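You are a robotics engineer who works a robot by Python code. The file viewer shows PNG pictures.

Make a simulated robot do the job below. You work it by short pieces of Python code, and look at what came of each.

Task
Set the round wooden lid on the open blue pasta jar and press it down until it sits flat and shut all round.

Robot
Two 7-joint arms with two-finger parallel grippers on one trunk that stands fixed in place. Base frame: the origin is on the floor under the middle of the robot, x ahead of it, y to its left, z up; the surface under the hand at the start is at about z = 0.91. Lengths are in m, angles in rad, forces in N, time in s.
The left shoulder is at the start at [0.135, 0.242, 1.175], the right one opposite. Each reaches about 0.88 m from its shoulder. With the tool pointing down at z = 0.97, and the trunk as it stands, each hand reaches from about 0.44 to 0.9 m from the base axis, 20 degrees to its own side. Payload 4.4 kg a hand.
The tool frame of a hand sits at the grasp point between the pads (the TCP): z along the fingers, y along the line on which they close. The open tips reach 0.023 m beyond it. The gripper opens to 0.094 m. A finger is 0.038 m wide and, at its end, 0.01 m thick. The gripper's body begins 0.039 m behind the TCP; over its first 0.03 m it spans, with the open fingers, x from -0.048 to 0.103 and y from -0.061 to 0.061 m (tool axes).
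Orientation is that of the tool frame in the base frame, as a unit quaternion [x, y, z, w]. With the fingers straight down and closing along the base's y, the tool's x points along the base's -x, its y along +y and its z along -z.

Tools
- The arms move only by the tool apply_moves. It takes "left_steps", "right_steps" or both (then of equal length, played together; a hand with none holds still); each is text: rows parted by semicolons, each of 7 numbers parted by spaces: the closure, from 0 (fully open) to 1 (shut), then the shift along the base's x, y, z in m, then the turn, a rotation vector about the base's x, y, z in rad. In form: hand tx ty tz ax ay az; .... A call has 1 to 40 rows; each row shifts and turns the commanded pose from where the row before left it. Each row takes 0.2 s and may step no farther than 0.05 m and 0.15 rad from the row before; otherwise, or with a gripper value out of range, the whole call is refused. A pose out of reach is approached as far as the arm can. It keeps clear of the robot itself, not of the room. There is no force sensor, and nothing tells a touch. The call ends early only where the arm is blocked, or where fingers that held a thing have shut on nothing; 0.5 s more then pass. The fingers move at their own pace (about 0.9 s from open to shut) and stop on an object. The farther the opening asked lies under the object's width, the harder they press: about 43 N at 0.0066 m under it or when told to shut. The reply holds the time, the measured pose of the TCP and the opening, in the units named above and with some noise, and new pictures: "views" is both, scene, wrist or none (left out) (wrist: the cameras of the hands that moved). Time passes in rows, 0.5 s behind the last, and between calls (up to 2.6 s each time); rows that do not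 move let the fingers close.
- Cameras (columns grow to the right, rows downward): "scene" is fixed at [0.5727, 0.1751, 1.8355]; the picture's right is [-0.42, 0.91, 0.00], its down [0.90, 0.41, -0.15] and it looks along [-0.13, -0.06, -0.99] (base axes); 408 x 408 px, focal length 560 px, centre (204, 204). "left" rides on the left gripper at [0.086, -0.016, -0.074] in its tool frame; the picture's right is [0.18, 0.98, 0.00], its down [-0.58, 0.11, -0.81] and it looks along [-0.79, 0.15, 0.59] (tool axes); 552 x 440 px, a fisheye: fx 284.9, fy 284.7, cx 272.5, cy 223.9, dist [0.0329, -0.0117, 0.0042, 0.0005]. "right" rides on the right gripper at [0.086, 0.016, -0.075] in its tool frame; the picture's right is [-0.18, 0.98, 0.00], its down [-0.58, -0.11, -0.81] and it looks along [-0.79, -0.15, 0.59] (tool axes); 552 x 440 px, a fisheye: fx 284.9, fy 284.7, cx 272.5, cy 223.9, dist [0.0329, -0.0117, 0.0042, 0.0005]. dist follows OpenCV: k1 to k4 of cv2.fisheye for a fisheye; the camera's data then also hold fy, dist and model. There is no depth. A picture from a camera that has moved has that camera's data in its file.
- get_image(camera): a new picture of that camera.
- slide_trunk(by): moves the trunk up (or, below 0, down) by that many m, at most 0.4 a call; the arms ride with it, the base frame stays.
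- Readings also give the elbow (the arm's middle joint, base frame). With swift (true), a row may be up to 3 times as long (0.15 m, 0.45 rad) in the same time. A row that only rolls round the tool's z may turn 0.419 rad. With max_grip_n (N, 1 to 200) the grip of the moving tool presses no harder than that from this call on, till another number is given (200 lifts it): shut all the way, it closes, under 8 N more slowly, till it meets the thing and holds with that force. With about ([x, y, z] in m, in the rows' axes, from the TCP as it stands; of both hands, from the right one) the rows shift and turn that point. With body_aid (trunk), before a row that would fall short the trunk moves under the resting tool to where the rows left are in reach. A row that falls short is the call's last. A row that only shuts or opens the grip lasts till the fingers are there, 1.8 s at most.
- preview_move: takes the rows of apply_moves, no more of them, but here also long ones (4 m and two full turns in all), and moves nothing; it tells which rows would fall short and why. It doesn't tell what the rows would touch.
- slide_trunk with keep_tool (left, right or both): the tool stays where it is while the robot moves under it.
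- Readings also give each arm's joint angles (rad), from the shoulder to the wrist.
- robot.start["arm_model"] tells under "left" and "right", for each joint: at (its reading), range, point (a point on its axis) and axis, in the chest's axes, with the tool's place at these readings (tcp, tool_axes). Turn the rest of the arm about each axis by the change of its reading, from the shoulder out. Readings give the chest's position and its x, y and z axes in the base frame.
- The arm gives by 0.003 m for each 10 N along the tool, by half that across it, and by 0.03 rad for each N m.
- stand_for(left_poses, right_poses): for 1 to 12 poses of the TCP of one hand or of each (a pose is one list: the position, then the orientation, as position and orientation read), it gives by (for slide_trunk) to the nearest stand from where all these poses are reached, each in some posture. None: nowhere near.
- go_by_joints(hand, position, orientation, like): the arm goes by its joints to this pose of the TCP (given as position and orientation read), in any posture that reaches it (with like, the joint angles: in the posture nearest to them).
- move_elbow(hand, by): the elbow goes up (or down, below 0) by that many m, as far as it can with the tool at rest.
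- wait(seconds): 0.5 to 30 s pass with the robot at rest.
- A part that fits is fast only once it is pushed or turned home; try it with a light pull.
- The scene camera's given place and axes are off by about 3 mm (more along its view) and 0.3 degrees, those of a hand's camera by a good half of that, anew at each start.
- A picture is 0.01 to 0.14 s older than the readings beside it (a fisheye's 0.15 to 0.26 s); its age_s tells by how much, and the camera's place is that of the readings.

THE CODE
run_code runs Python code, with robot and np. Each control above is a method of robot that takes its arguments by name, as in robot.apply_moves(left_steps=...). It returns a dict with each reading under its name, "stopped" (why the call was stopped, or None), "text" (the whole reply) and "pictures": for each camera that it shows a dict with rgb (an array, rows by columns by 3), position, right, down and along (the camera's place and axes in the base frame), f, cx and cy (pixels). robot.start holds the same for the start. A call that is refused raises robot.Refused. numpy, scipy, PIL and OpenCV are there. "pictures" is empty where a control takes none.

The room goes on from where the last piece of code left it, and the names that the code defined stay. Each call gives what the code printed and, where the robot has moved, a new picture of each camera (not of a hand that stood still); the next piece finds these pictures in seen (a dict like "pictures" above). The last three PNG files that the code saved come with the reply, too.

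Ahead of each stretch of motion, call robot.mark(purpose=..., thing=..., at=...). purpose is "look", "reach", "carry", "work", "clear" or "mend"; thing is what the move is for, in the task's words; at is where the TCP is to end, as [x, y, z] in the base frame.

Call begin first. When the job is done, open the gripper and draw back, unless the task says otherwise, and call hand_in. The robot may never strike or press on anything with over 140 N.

Request:
begin()

```text
The code runs in /workdir/runs/start0.
time: 0.0
left_position: [0.4334, 0.3428, 1.1651]
left_orientation: [0.0, 1.0, 0.0, 0.0]
left_width: 0.094
left_joint angles: [0.881, 1.819, -0.218, 2.309, 2.011, -1.674, 0.92]
left_elbow: [0.2041, 0.5997, 1.2757]
right_position: [0.4602, -0.0112, 1.2414]
right_orientation: [0.0, 1.0, -0.001, 0.0]
right_width: 0.0942
right_joint angles: [1.969, 0.794, -0.93, 2.009, -1.15, 1.845, -1.391]
right_elbow: [0.4909, -0.3403, 1.2951]
trunk travel left (down, up): [-0.185, 0.203]
chest position: [0.0975, 0.0001, 1.1776]
chest axes: [[0.9661, -0.0002, -0.2581], [0.0002, 1.0, 0.0], [0.2581, -0.0001, 0.9661]]
at 0 s; pictures: scene, right, left
```

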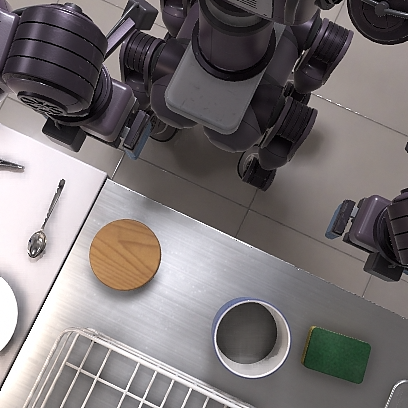

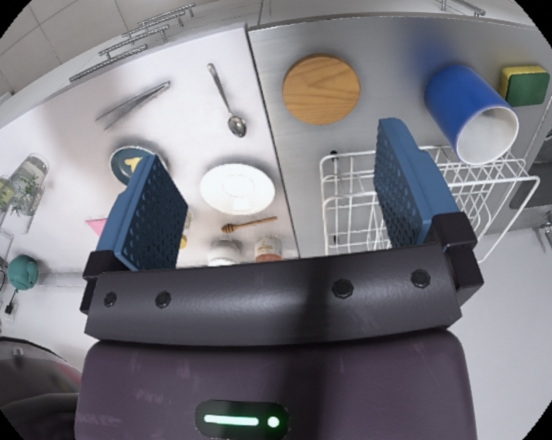

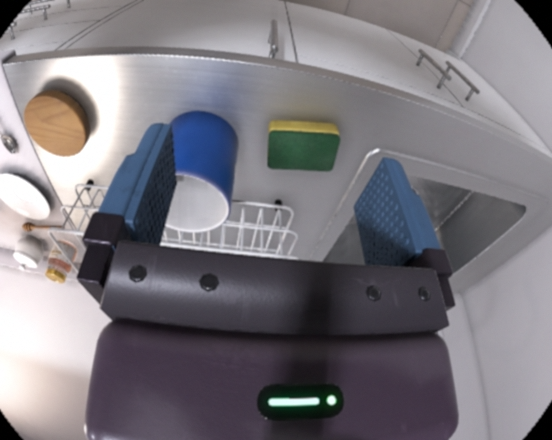

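```python
from PIL import Image
import cv2, json
s=robot.start
print({k:v for k,v in s.items() if k not in('pictures',)})
for k,p in s['pictures'].items():
    print(k,{a:b for a,b in p.items() if a!='rgb'})
    im=Image.fromarray(p['rgb']); im.resize((im.width*3,im.height*3),Image.BICUBIC).save(f'{k}.png')
```

```text
{'stopped': None, 'text': 'time: 0.0\nleft_position: [0.4334, 0.3428, 1.1651]\nleft_orientation: [0.0, 1.0, 0.0, 0.0]\nleft_width: 0.094\nleft_joint angles: [0.881, 1.819, -0.218, 2.309, 2.011, -1.674, 0.92]\nleft_elbow: [0.2041, 0.5997, 1.2757]\nright_position: [0.4602, -0.0112, 1.2414]\nright_orientation: [0.0, 1.0, -0.001, 0.0]\nright_width: 0.0942\nright_joint angles: [1.969, 0.794, -0.93, 2.009, -1.15, 1.845, -1.391]\nright_elbow: [0.4909, -0.3403, 1.2951]\ntrunk travel left (down, up): [-0.185, 0.203]\nchest position: [0.0975, 0.0001, 1.1776]\nchest axes: [[0.9661, -0.0002, -0.2581], [0.0002, 1.0, 0.0], [0.2581, -0.0001, 0.9661]]', 'time': 0.0, 'left_position': [0.4334, 0.3428, 1.1651], 'left_orientation': [0.0, 1.0, 0.0, 0.0], 'left_width': 0.094, 'left_joint angles': [0.881, 1.819, -0.218, 2.309, 2.011, -1.674, 0.92], 'left_elbow': [0.2041, 0.5997, 1.2757], 'right_position': [0.4602, -0.0112, 1.2414], 'right_orientation': [0.0, 1.0, -0.001, 0.0], 'right_width': 0.0942, 'right_joint angles': [1.969, 0.794, -0.93, 2.009, -1.15, 1.845, -1.391], 'right_elbow': [0.4909, -0.3403, 1.2951], 'trunk travel left (down, up)': [-0.185, 0.203], 'chest position': [0.0975, 0.0001, 1.1776], 'chest axes': [[0.9661, -0.0002, -0.2581], [0.0002, 1.0, 0.0], [0.2581, -0.0001, 0.9661]], 'arm_model': {'left': {'at': [0.88104, 1.81828, -0.21782, 2.3089, 2.01097, -1.67464, 0.91961], 'range': [[-1.15192, 2.96706], [-0.40143, 2.56563], [-2.56563, 2.56563], [0.03491, 2.51327],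 [-2.86234, 2.86234], [-2.00713, 2.00713], [-3.00197, 3.00197]], 'point': [[0.02, 0.1708, 0.0], [0.0369, 0.2424, 0.0076], [0.0414, 0.3507, 0.0372], [0.077, 0.5972, 0.1247], [0.1562, 0.5282, 0.1716], [0.2867, 0.3422, 0.2317], [0.3009, 0.3423, 0.1785]], 'axis': [[0.0, -0.9553, -0.2955], [0.6364, -0.228, 0.7369], [-0.0405, -0.9639, -0.2632], [0.6146, 0.1836, -0.7671], [-0.5555, 0.7912, -0.2557], [-0.7685, -0.606, -0.2054], [-0.2582, -0.0001, 0.9661]], 'slides': [False, False, False, False, False, False, False], 'tcp': [0.3286, 0.3423, 0.0752], 'tool_axes': [[-0.9661, 0.0001, -0.2582], [0.0001, 1.0, 0.0001], [0.2582, 0.0001, -0.9661]]}, 'right': {'at': [1.96821, 0.79465, -0.93078, 2.00852, -1.15017, 1.84516, -1.39155], 'range': [[-1.15192, 2.96706], [-0.40143, 2.56563], [-2.56563, 2.56563], [0.03491, 2.51327], [-2.86234, 2.86234], [-2.00713, 2.00713], [-3.00197, 3.00197]], 'point': [[0.02, -0.1708, 0.0], [0.0401, -0.2358, 0.029], [0.1313, -0.2755, 0.0813], [0.3478, -0.34, 0.2178], [0.3467, -0.2336, 0.2614], [0.2913, -0.011, 0.3126], [0.3055, -0.011, 0.2595]], 'axis': [[0.0, -0.9553, 0.2955], [0.387, -0.2725, -0.8809], [0.8115, -0.3529, 0.4657], [-0.5719, -0.3161, 0.757], [-0.2354, 0.9472, 0.2177], [-0.9509, -0.1781, -0.2533], [0.2574, 0.0001, -0.9663]], 'slides': [False, False, False, False, False, False, False], 'tcp': [0.333, -0.011, 0.1561], 'tool_axes': [[-0.9663, 0.0003, -0.2574], [0.0002, 1.0, 0.0001], [0.2574, 0.0001, -0.9663]]}}}
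scene {'position': array([0.5727, 0.1751, 1.8355]), 'right': array([-0.4188,  0.9081,  0.    ]), 'down': array([ 0.8981,  0.4142, -0.1479]), 'along': array([-0.1343, -0.0619, -0.989 ]), 'f': 560.5, 'cx': 204.0, 'cy': 204.0, 'age_s': 0.038}
right {'position': array([0.3724, 0.0058, 1.3176]), 'right': array([1.844e-01, 9.828e-01, 6.000e-04]), 'down': array([ 0.5817, -0.1097,  0.806 ]), 'along': array([ 0.7922, -0.1483, -0.592 ]), 'f': 284.9, 'cx': 272.5, 'cy': 223.9, 'fy': 284.7, 'dist': array([ 0.0329, -0.0117,  0.0042,  0.0005]), 'model': 'fisheye', 'age_s': 0.171}
left {'position': array([0.3468, 0.3251, 1.238 ]), 'right': array([-1.844e-01,  9.829e-01,  2.000e-04]), 'down': array([0.5806, 0.1087, 0.8069]), 'along': array([ 0.793 ,  0.1489, -0.5907]), 'f': 284.9, 'cx': 272.5, 'cy': 223.9, 'fy': 284.7, 'dist': array([ 0.0329, -0.0117,  0.0042,  0.0005]), 'model': 'fisheye', 'age_s': 0.202}
at 0 s; pictures: scene.png, right.png, left.png
```

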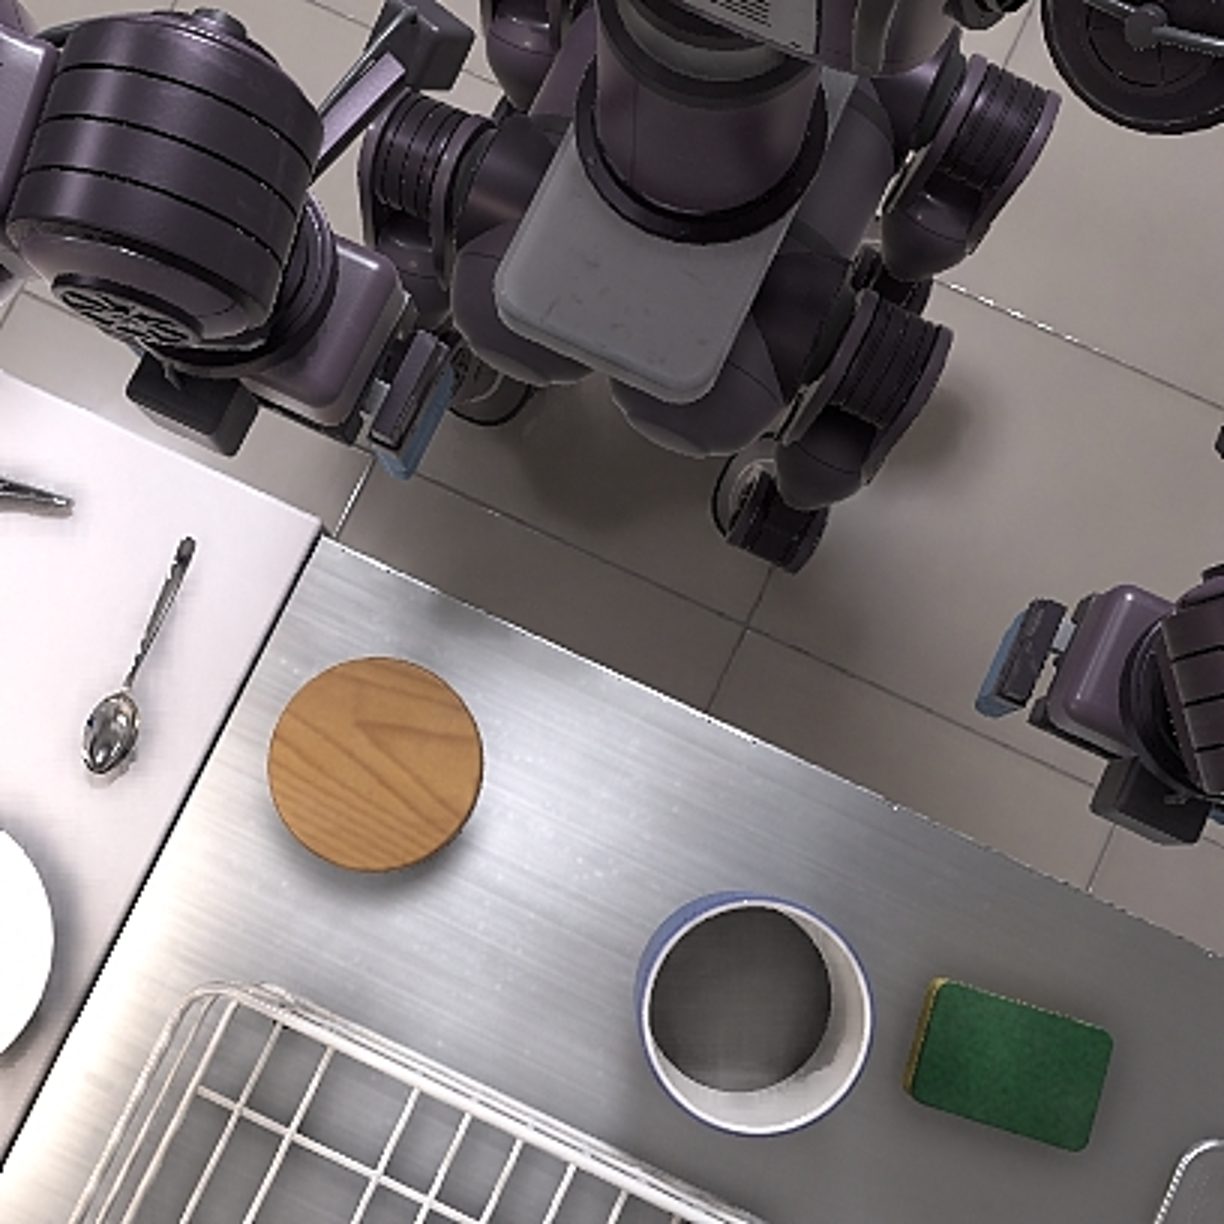

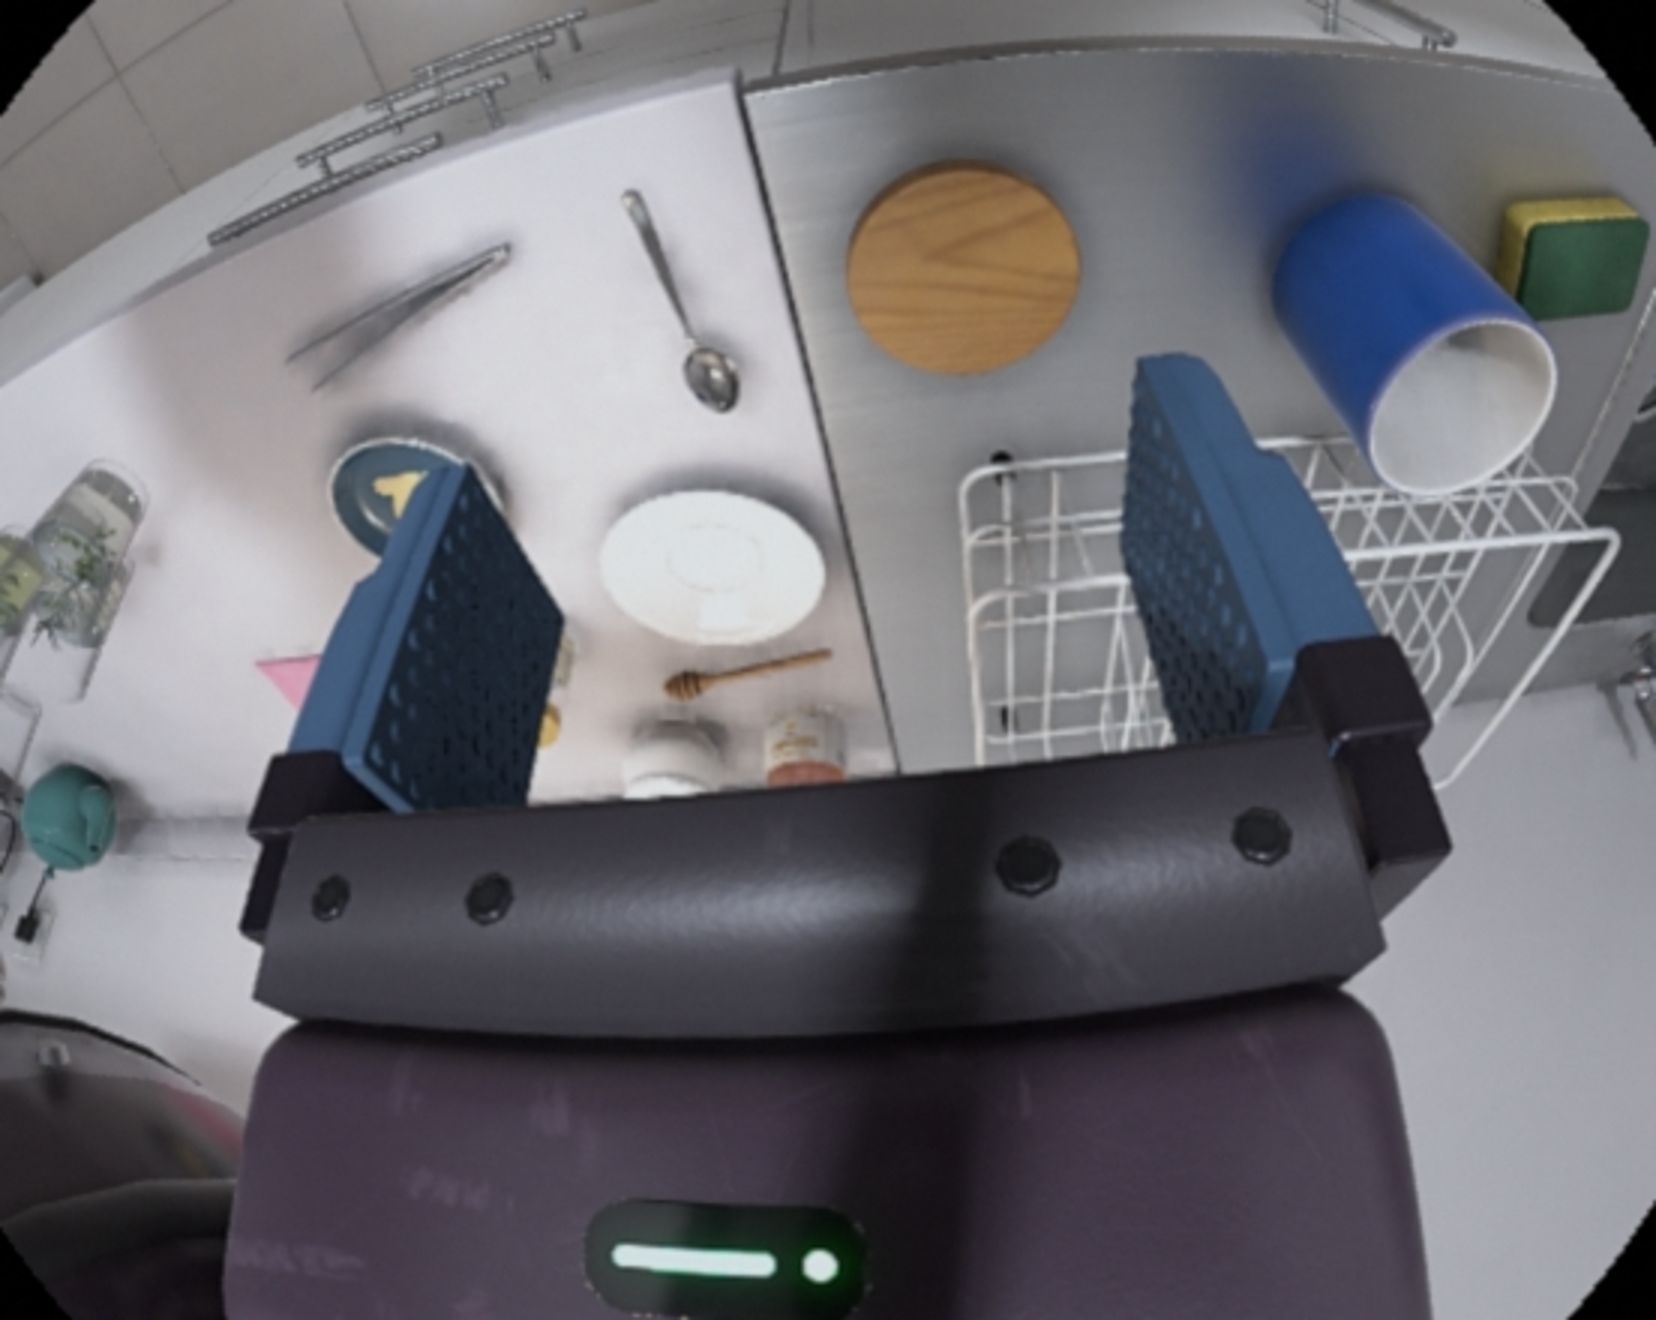

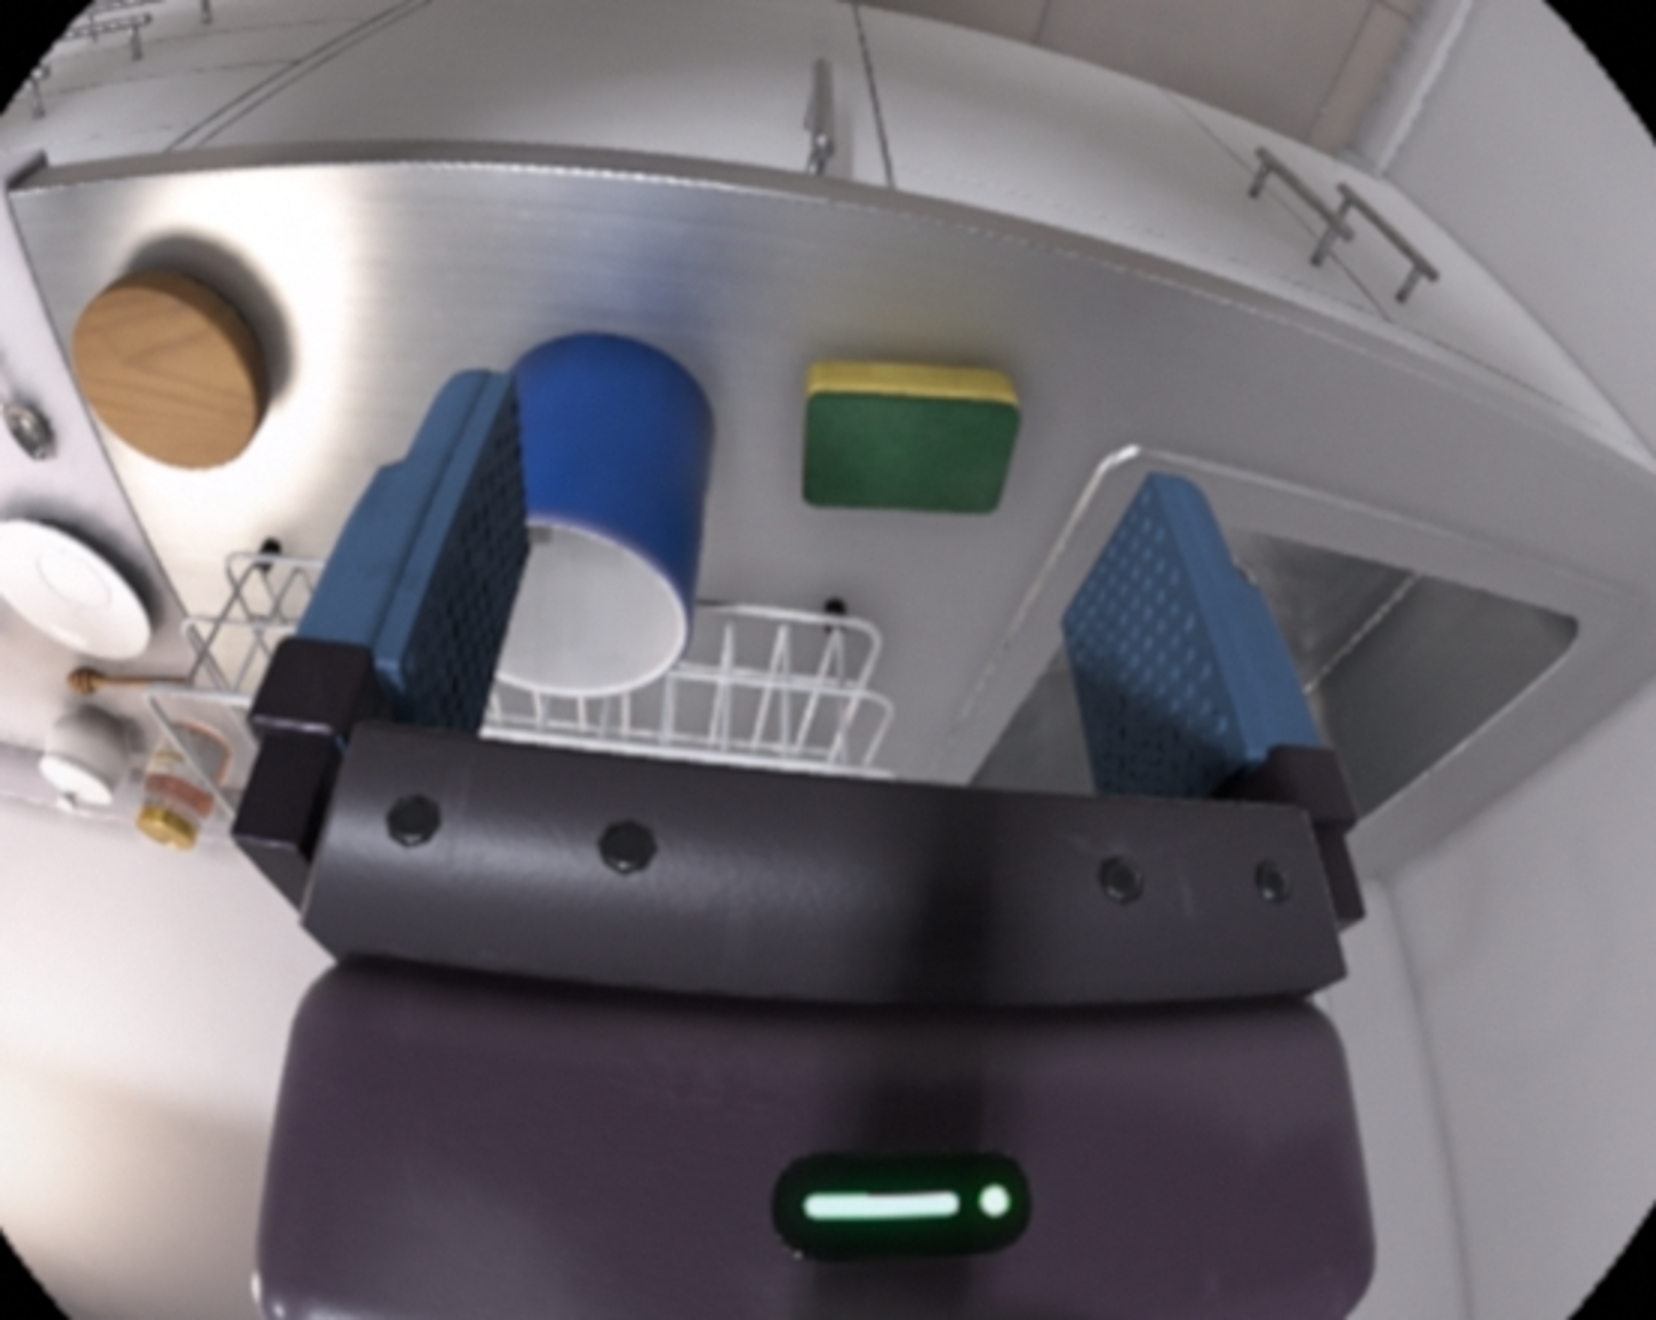

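```python
def avg(cam,n=8):
    ps=[robot.get_image(camera=cam) for i in range(n)]
    ps=[p['pictures'][cam] for p in ps]
    p=dict(ps[0]); p['rgb']=np.mean([q['rgb'].astype(float) for q in ps],0)
    for k in('position','right','down','along'): p[k]=np.mean([q[k] for q in ps],0)
    return p
r=robot.get_image(camera='scene'); print(r['text'])
P0={c:avg(c) for c in('scene','left','right')}
print(robot.get_image(camera='scene')['text'])
def crop(p,x0,y0,x1,y1,k,name,gam=1.0):
    a=(255*(np.clip(p['rgb'],0,255)/255.)**gam).astype(np.uint8)[y0:y1,x0:x1]
    a=cv2.resize(a,None,fx=k,fy=k,interpolation=cv2.INTER_CUBIC)
    if name: Image.fromarray(a).save(name)
    return a
crop(P0['scene'],75,205,175,305,10,'a.png')
crop(P0['left'],10,65,120,175,9,'b.png',0.7)
crop(P0['right'],270,35,380,145,9,'c.png',0.8)
for c in P0: print(P0[c]['position'],P0[c]['along'])
```

```text
taken
taken
[0.5727 0.1751 1.8355] [-0.1343 -0.0619 -0.989 ]
[0.3468 0.3251 1.238 ] [ 0.793   0.1489 -0.5907]
[0.3724 0.0058 1.3176] [ 0.7922 -0.1483 -0.592 ]
at 0 s; pictures: a.png, b.png, c.png
```

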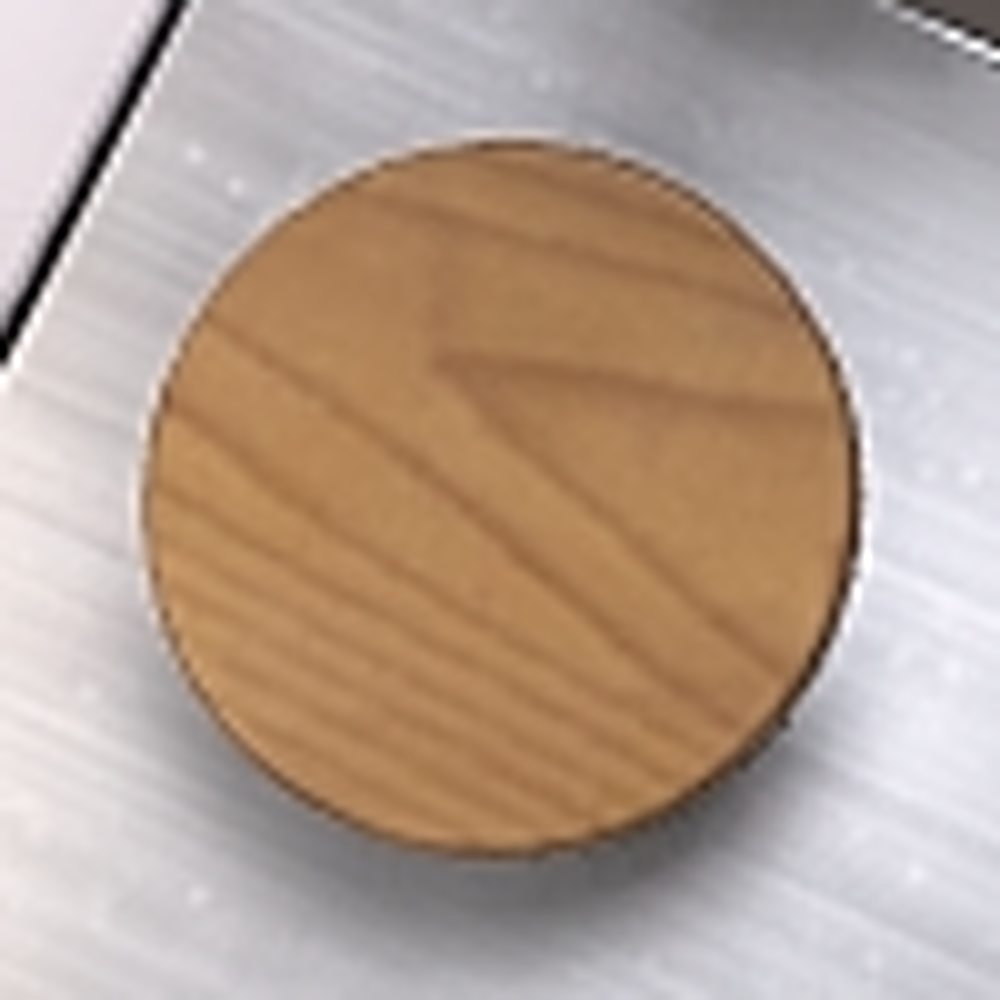

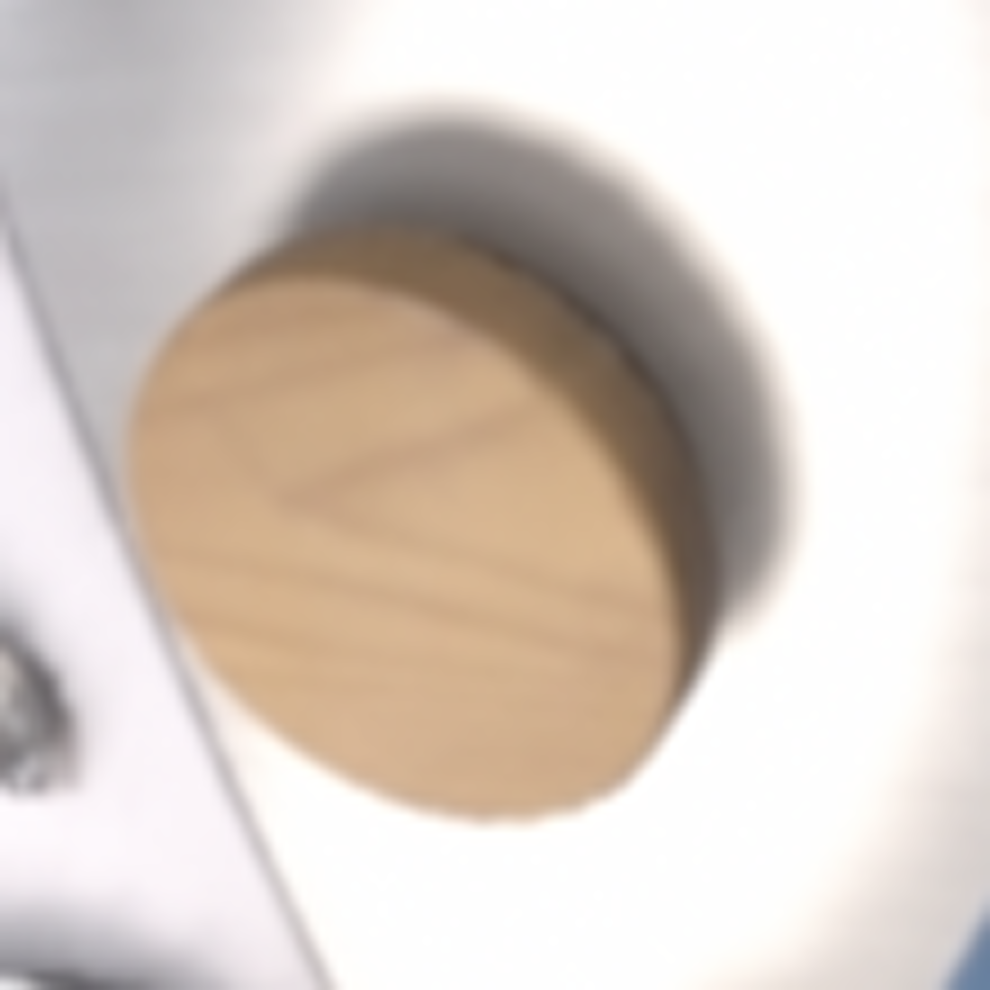

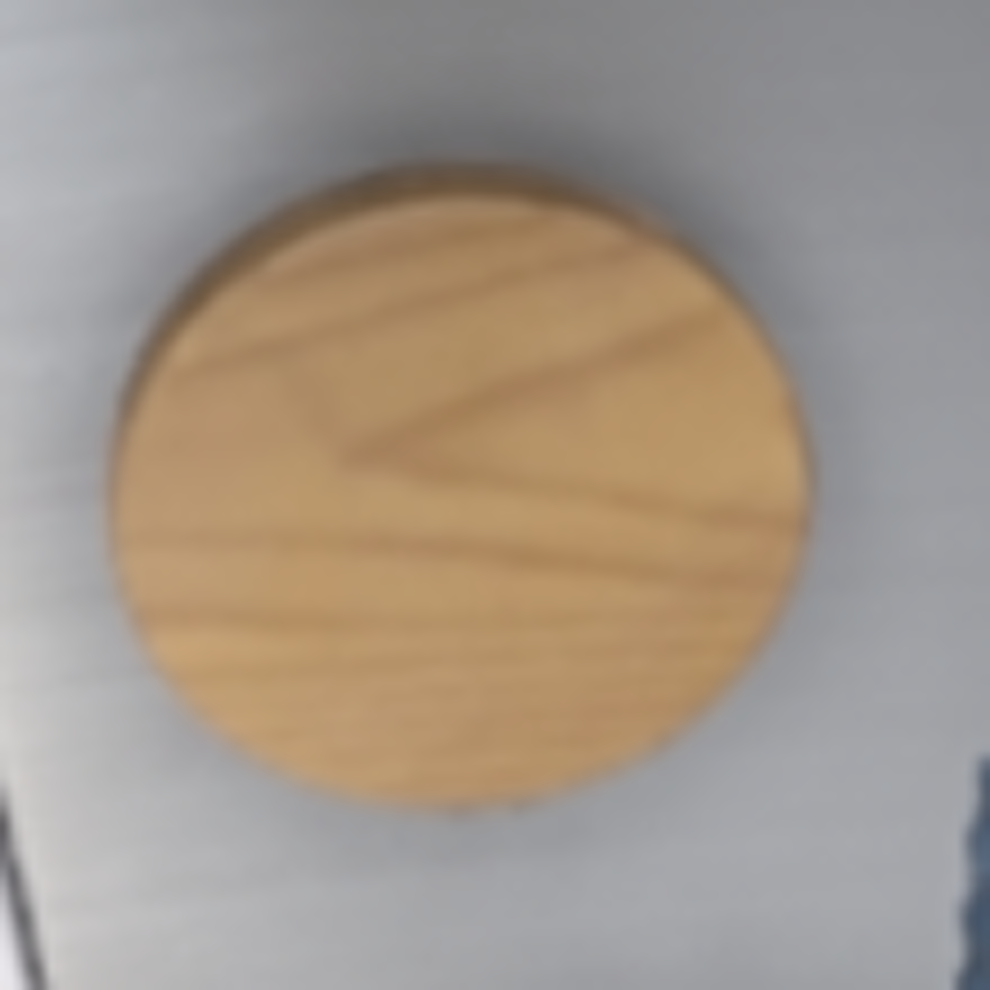

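```python
from scipy.optimize import least_squares
from scipy.ndimage import map_coordinates
from scipy.spatial.transform import Rotation as Rot
def proj(p,X):
    X=np.atleast_2d(X)-p['position']
    c=np.stack([X@p['right'],X@p['down'],X@p['along']],1)
    if p.get('model')=='fisheye':
        r=np.hypot(c[:,0],c[:,1]); th=np.arctan2(r,c[:,2]); k=p['dist']
        td=th*(1+k[0]*th**2+k[1]*th**4+k[2]*th**6+k[3]*th**8)
        return np.stack([p['cx']+p['f']*td*c[:,0]/r,p['cy']+p['fy']*td*c[:,1]/r],1)
    return np.stack([p['cx']+p['f']*c[:,0]/c[:,2],p['cy']+p['f']*c[:,1]/c[:,2]],1)
def ray(p,uv):
    uv=np.atleast_2d(np.array(uv,float))
    x=(uv[:,0]-p['cx'])/p['f']; y=(uv[:,1]-p['cy'])/p.get('fy',p['f'])
    if p.get('model')=='fisheye':
        td=np.hypot(x,y); th=td.copy(); k=p['dist']
        for i in range(20): th=td/(1+k[0]*th**2+k[1]*th**4+k[2]*th**6+k[3]*th**8)
        c=np.stack([np.sin(th)*x/td,np.sin(th)*y/td,np.cos(th)],1)
    else: c=np.stack([x,y,np.ones_like(x)],1)
    d=c@np.stack([p['right'],p['down'],p['along']]); return d/np.linalg.norm(d,axis=1)[:,None]
def onz(p,uv,z):
    d=ray(p,uv); return p['position']+d*((z-p['position'][2])/d[:,2])[:,None]
def tri(obs):
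    A=np.zeros((3,3));b=np.zeros(3)
    for p,uv in obs:
        d=ray(p,uv)[0];M=np.eye(3)-np.outer(d,d);A+=M;b+=M@p['position']
    X=np.linalg.solve(A,b); return X,[np.round(proj(p,X)[0]-uv,2) for p,uv in obs]
def circ(c,r,n=360):
    a=np.linspace(0,2*np.pi,n,endpoint=False); return np.array(c)+r*np.stack([np.cos(a),np.sin(a),0*a],1)
def fitc(obs,x0,fixz=None):
    def res(x):
        z=x[2] if fixz is None else fixz
        return np.concatenate([(np.linalg.norm(onz(p,uv,z)[:,:2]-x[:2],axis=1)-x[3])*1000 for p,uv in obs]+[[0 if fixz is None else x[2]-fixz]])
    o=least_squares(res,x0); return o.x.round(4),np.sqrt(np.mean(o.fun**2)).round(2)
def un(pts,x0,y0,k): return (np.array(pts,float)+.5)/k-.5+[x0,y0]
ls=un([(510,146),(146,500),(490,848),(845,490),(250,252),(748,240),(745,745),(245,745)],75,205,10)
ll=un([(310,272),(127,460),(200,665),(500,822),(682,650),(560,392),(200,305),(350,780),(630,775),(640,520)],10,65,9)
lr=un([(470,195),(812,490),(460,812),(112,520),(220,290),(720,278),(720,705),(200,715)],270,35,9)
print(fitc([(P0['scene'],ls),(P0['left'],ll),(P0['right'],lr)],[.58,.03,.93,.056]))
print(fitc([(P0['left'],ll),(P0['right'],lr)],[.58,.03,.93,.056]))
print(fitc([(P0['left'],ll),(P0['scene'],ls)],[.58,.03,.93,.056]))
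print(tri([(P0['scene'],un([(435,360)],75,205,10)[0]),(P0['left'],un([(280,497)],10,65,9)[0]),(P0['right'],un([(340,457)],270,35,9)[0])]))
crop(P0['scene'],200,285,300,385,10,'a.png')
crop(P0['left'],140,100,270,245,8,'b.png',0.7)
crop(P0['right'],410,55,530,175,9,'c.png',0.8)
```

```text
(array([0.5796, 0.0396, 0.9327, 0.0571]), np.float64(2.09))
(array([0.5812, 0.0405, 0.9318, 0.0575]), np.float64(1.03))
(array([0.5798, 0.0386, 0.9316, 0.0568]), np.float64(2.22))
(array([0.5646754 , 0.02039042, 0.93301972]), [array([0.85, 2.04]), array([-1.71, -0.78]), array([-0.35, -0.28])])
at 0 s; pictures: a.png, b.png, c.png
```

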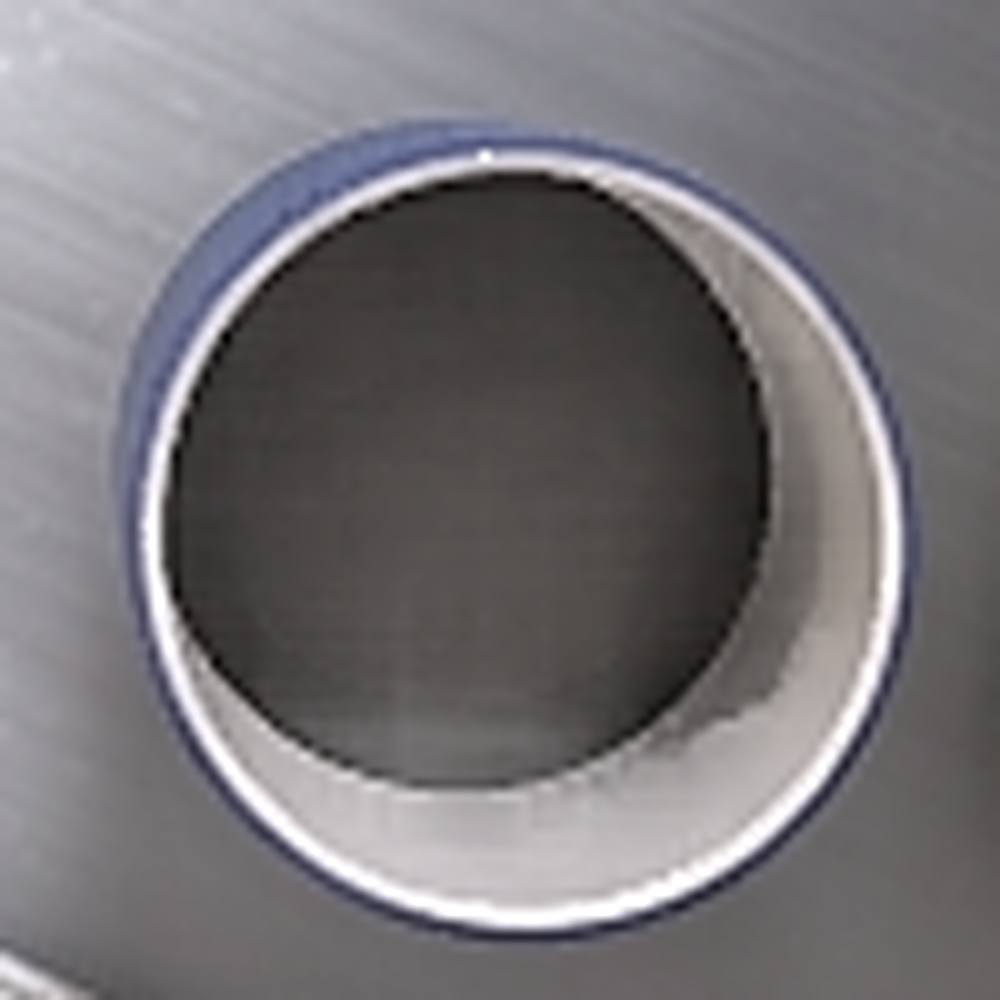

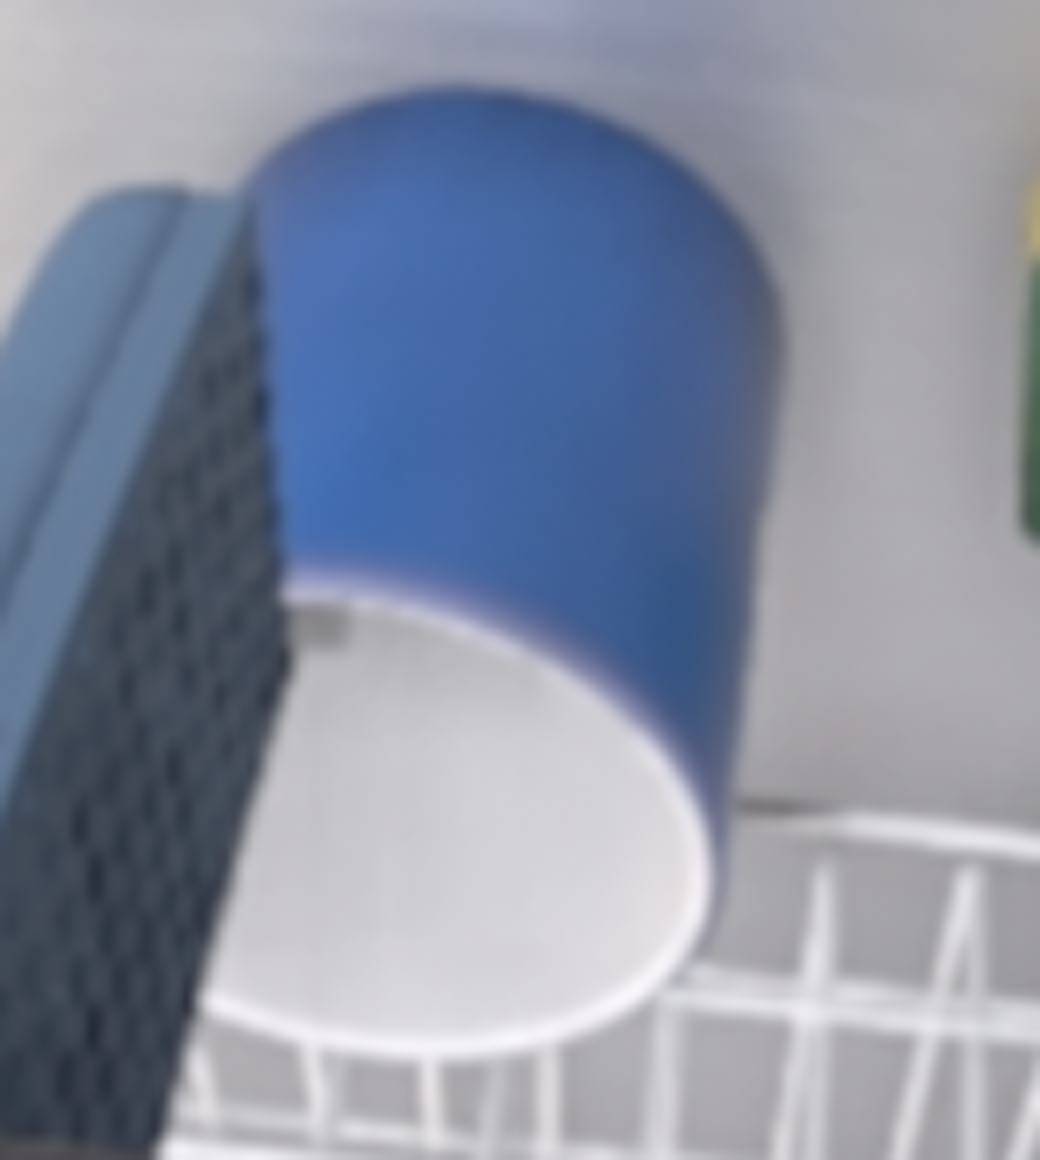

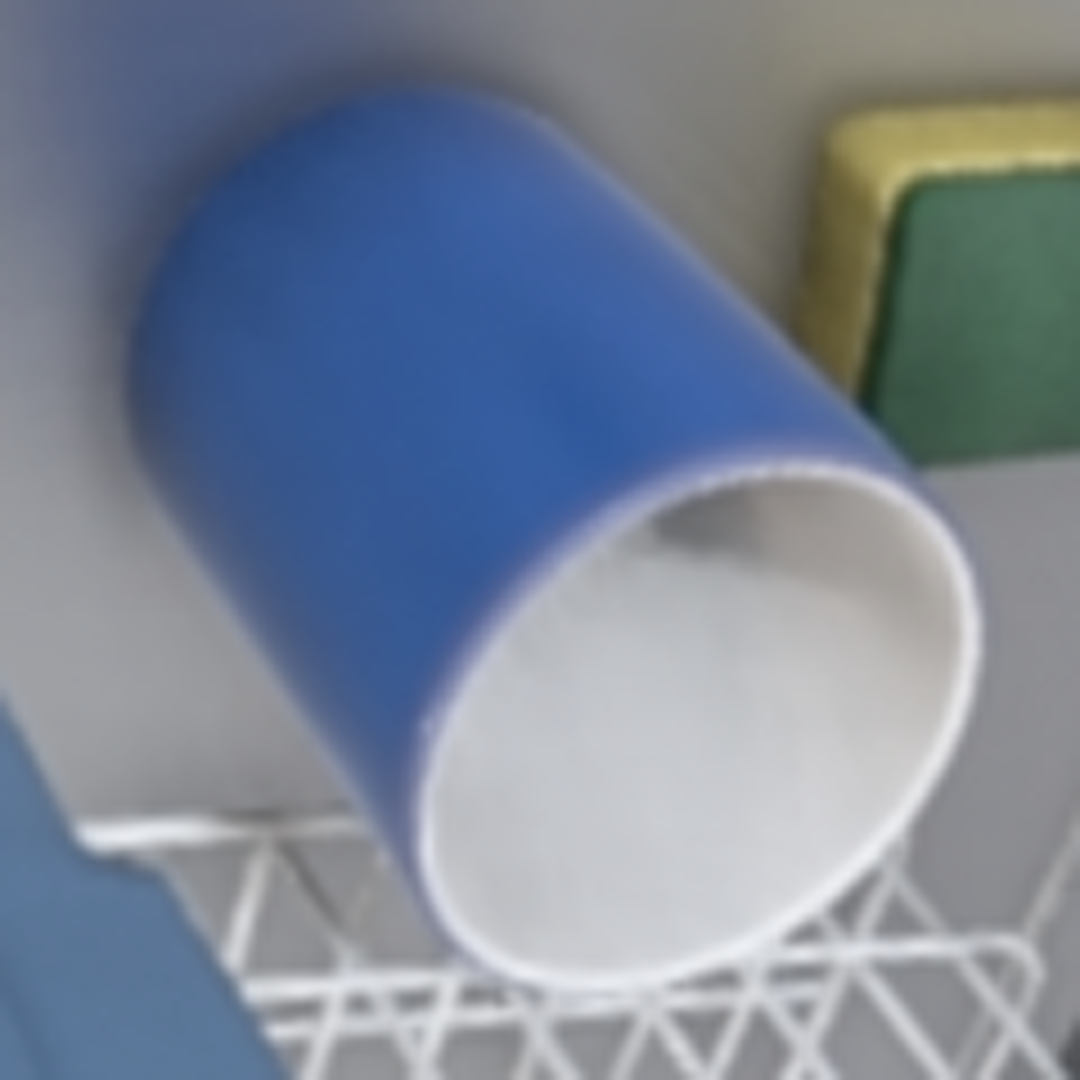

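```python
js=un([(520,160),(152,540),(525,918),(893,545),(262,270),(790,275),(790,803),(262,803)],200,285,10)
jl=un([(300,592),(450,615),(600,692),(700,870),(640,990),(430,1045),(230,1008)],140,100,8)
jr=un([(790,468),(972,630),(860,880),(590,985),(424,820),(530,610),(660,500),(920,510),(470,940)],410,55,9)
S,L,R=P0['scene'],P0['left'],P0['right']
print(fitc([(S,js),(L,jl),(R,jr)],[.62,.27,1.05,.053]))
print(fitc([(L,jl),(R,jr)],[.62,.27,1.05,.053]))
print(fitc([(S,js),(L,jl)],[.62,.27,1.05,.053]))
print(fitc([(S,js),(R,jr)],[.62,.27,1.05,.053]))
# jar base
bl=un([(270,160),(350,110),(460,86),(600,118),(720,205),(780,310)],140,100,8)
br=un([(128,380),(160,260),(250,150),(400,88),(500,98)],410,55,9)
bs=un([(115,470),(150,320),(260,182),(430,118)],200,285,10)
print('base',fitc([(L,bl),(R,br),(S,bs)],[.62,.27,.91,.056]),fitc([(L,bl),(R,br)],[.62,.27,.91,.056]))
bi=un([(770,480),(470,790),(690,700),(250,700),(690,270)],200,285,10)
print('inner base',fitc([(S,bi)],[.62,.27,.91,.05],0.91))
# lid lower edge
lb=un([(400,228),(520,265),(620,345),(690,460),(718,570),(300,240)],10,65,9)
for z in (.92,.917,.914,.911,.908,.905): print(z,(np.linalg.norm(onz(L,lb,z)[:,:2]-fitc([(L,ll)],[.58,.04,.932,.057],.932)[0][:2],axis=1)).round(4))
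print(fitc([(L,ll)],[.58,.04,.932,.057],.932),fitc([(R,lr)],[.58,.04,.932,.057],.932),fitc([(S,ls)],[.58,.04,.932,.057],.932))
# counter edge
for z in (.91,.90,.89):
  print(z,onz(S,un([(325,537),(750,738),(1215,955)],0,0,3),z).round(4))
  print(onz(L,un([(15,190),(450,168),(830,195),(1300,300)],0,0,3),z).round(4))
  print(onz(R,un([(748,92),(1200,52),(1550,75)],0,0,3),z).round(4))
print(tri([(S,un([(324,536)],0,0,3)[0]),(L,un([(12,191)],0,0,3)[0]),(R,un([(747,93)],0,0,3)[0])]))
print('rack foot',tri([(L,un([(270,545)],0,0,3)[0]),(R,un([(1002,457)],0,0,3)[0])]))
```

```text
(array([0.6067, 0.2681, 1.033 , 0.0519]), np.float64(2.12))
(array([0.6069, 0.2703, 1.0325, 0.0518]), np.float64(1.59))
(array([0.6081, 0.2665, 1.0299, 0.0522]), np.float64(1.1))
(array([0.606 , 0.2659, 1.0368, 0.0518]), np.float64(1.47))
base (array([0.6078, 0.2676, 0.9178, 0.0571]), np.float64(1.49)) (array([0.6073, 0.2687, 0.9111, 0.0534]), np.float64(1.26))
inner base (array([0.6087, 0.2667, 0.91  , 0.0493]), np.float64(0.29))
0.92 [0.059  0.0613 0.0618 0.06   0.0587 0.0565]
0.917 [0.0568 0.0586 0.0589 0.0575 0.057  0.0553]
0.914 [0.0547 0.0558 0.056  0.055  0.0554 0.0542]
0.911 [0.0527 0.0531 0.0531 0.0526 0.0539 0.0533]
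0.908 [0.0508 0.0503 0.0502 0.0502 0.0526 0.0525]
0.905 [0.0489 0.0476 0.0474 0.0479 0.0514 0.052 ]
(array([0.5814, 0.0409, 0.932 , 0.0567]), np.float64(0.73)) (array([0.5807, 0.0405, 0.932 , 0.0583]), np.float64(0.32)) (array([0.5773, 0.0361, 0.932 , 0.0565]), np.float64(0.32))
0.91 [[ 0.4755 -0.0474  0.91  ]
 [ 0.4786  0.2148  0.91  ]
 [ 0.4805  0.4906  0.91  ]]
[[ 0.4782 -0.0354  0.91  ]
 [ 0.4811  0.2018  0.91  ]
 [ 0.4764  0.3541  0.91  ]
 [ 0.4665  0.5691  0.91  ]]
[[ 0.4752 -0.0457  0.91  ]
 [ 0.4777  0.1642  0.91  ]
 [ 0.4727  0.3736  0.91  ]]
0.9 [[ 0.4745 -0.0498  0.9   ]
 [ 0.4776  0.2152  0.9   ]
 [ 0.4795  0.4941  0.9   ]]
[[ 0.4822 -0.0464  0.9   ]
 [ 0.4852  0.1981  0.9   ]
 [ 0.4804  0.3549  0.9   ]
 [ 0.4702  0.5766  0.9   ]]
[[ 0.4777 -0.047   0.9   ]
 [ 0.4802  0.1681  0.9   ]
 [ 0.4751  0.3826  0.9   ]]
0.89 [[ 0.4734 -0.0522  0.89  ]
 [ 0.4766  0.2156  0.89  ]
 [ 0.4785  0.4975  0.89  ]]
[[ 0.4862 -0.0574  0.89  ]
 [ 0.4893  0.1943  0.89  ]
 [ 0.4843  0.3558  0.89  ]
 [ 0.4738  0.584   0.89  ]]
[[ 0.4802 -0.0482  0.89  ]
 [ 0.4828  0.1719  0.89  ]
 [ 0.4776  0.3916  0.89  ]]
(array([ 0.47768734, -0.04732197,  0.90373282]), [array([0.44, 2.23]), array([-1.76, -1.71]), array([-0.09,  0.38])])
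rack foot (array([0.71896609, 0.05602116, 0.9098667 ]), [array([-0.04, -0.18]), array([0.05, 0.16])])
at 0 s; pictures: none, as the robot has not moved
```

```python
def toolframe(s,h): return np.array(s[h+'_position']),Rot.from_quat(s[h+'_orientation']).as_matrix()
def onplane_tool(p,s,h,uv,yv):
    t,Rm=toolframe(s,h); o=(p['position']-t)@Rm; d=ray(p,uv)@Rm
    return o+d*((yv-o[1])/d[:,1])[:,None]
print(onplane_tool(R,s,'right',un([(468,466),(565,618),(362,762),(527,800),(415,610),(545,715)],0,0,3),-0.047).round(4))
print(onplane_tool(R,s,'right',un([(1140,360),(1120,545),(1268,665),(1175,740),(1200,510)],0,0,3),0.047).round(4))
print(onplane_tool(L,s,'left',un([(1150,476),(1063,622),(1245,760),(1095,790)],0,0,3),0.047).round(4))
crop(R,70,135,210,285,7,'a.png',0.6)
crop(R,355,105,495,265,7,'b.png',0.6)
crop(L,335,140,475,290,7,'c.png',0.6)
```

```text
[[ 0.023  -0.047   0.0168]
 [-0.0135 -0.047   0.0176]
 [ 0.0228 -0.047  -0.0329]
 [-0.0136 -0.047  -0.0182]
 [ 0.0224 -0.047  -0.0104]
 [-0.0139 -0.047  -0.0025]]
[[ 0.0242  0.047   0.0152]
 [-0.0117  0.047   0.0165]
 [ 0.0236  0.047  -0.0331]
 [-0.0124  0.047  -0.0193]
 [ 0.0219  0.047  -0.0108]]
[[ 0.0163  0.047   0.0236]
 [-0.019   0.047   0.0232]
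 [ 0.016   0.047  -0.0262]
 [-0.0198  0.047  -0.0107]]
at 0 s; pictures: a.png, b.png, c.png
```

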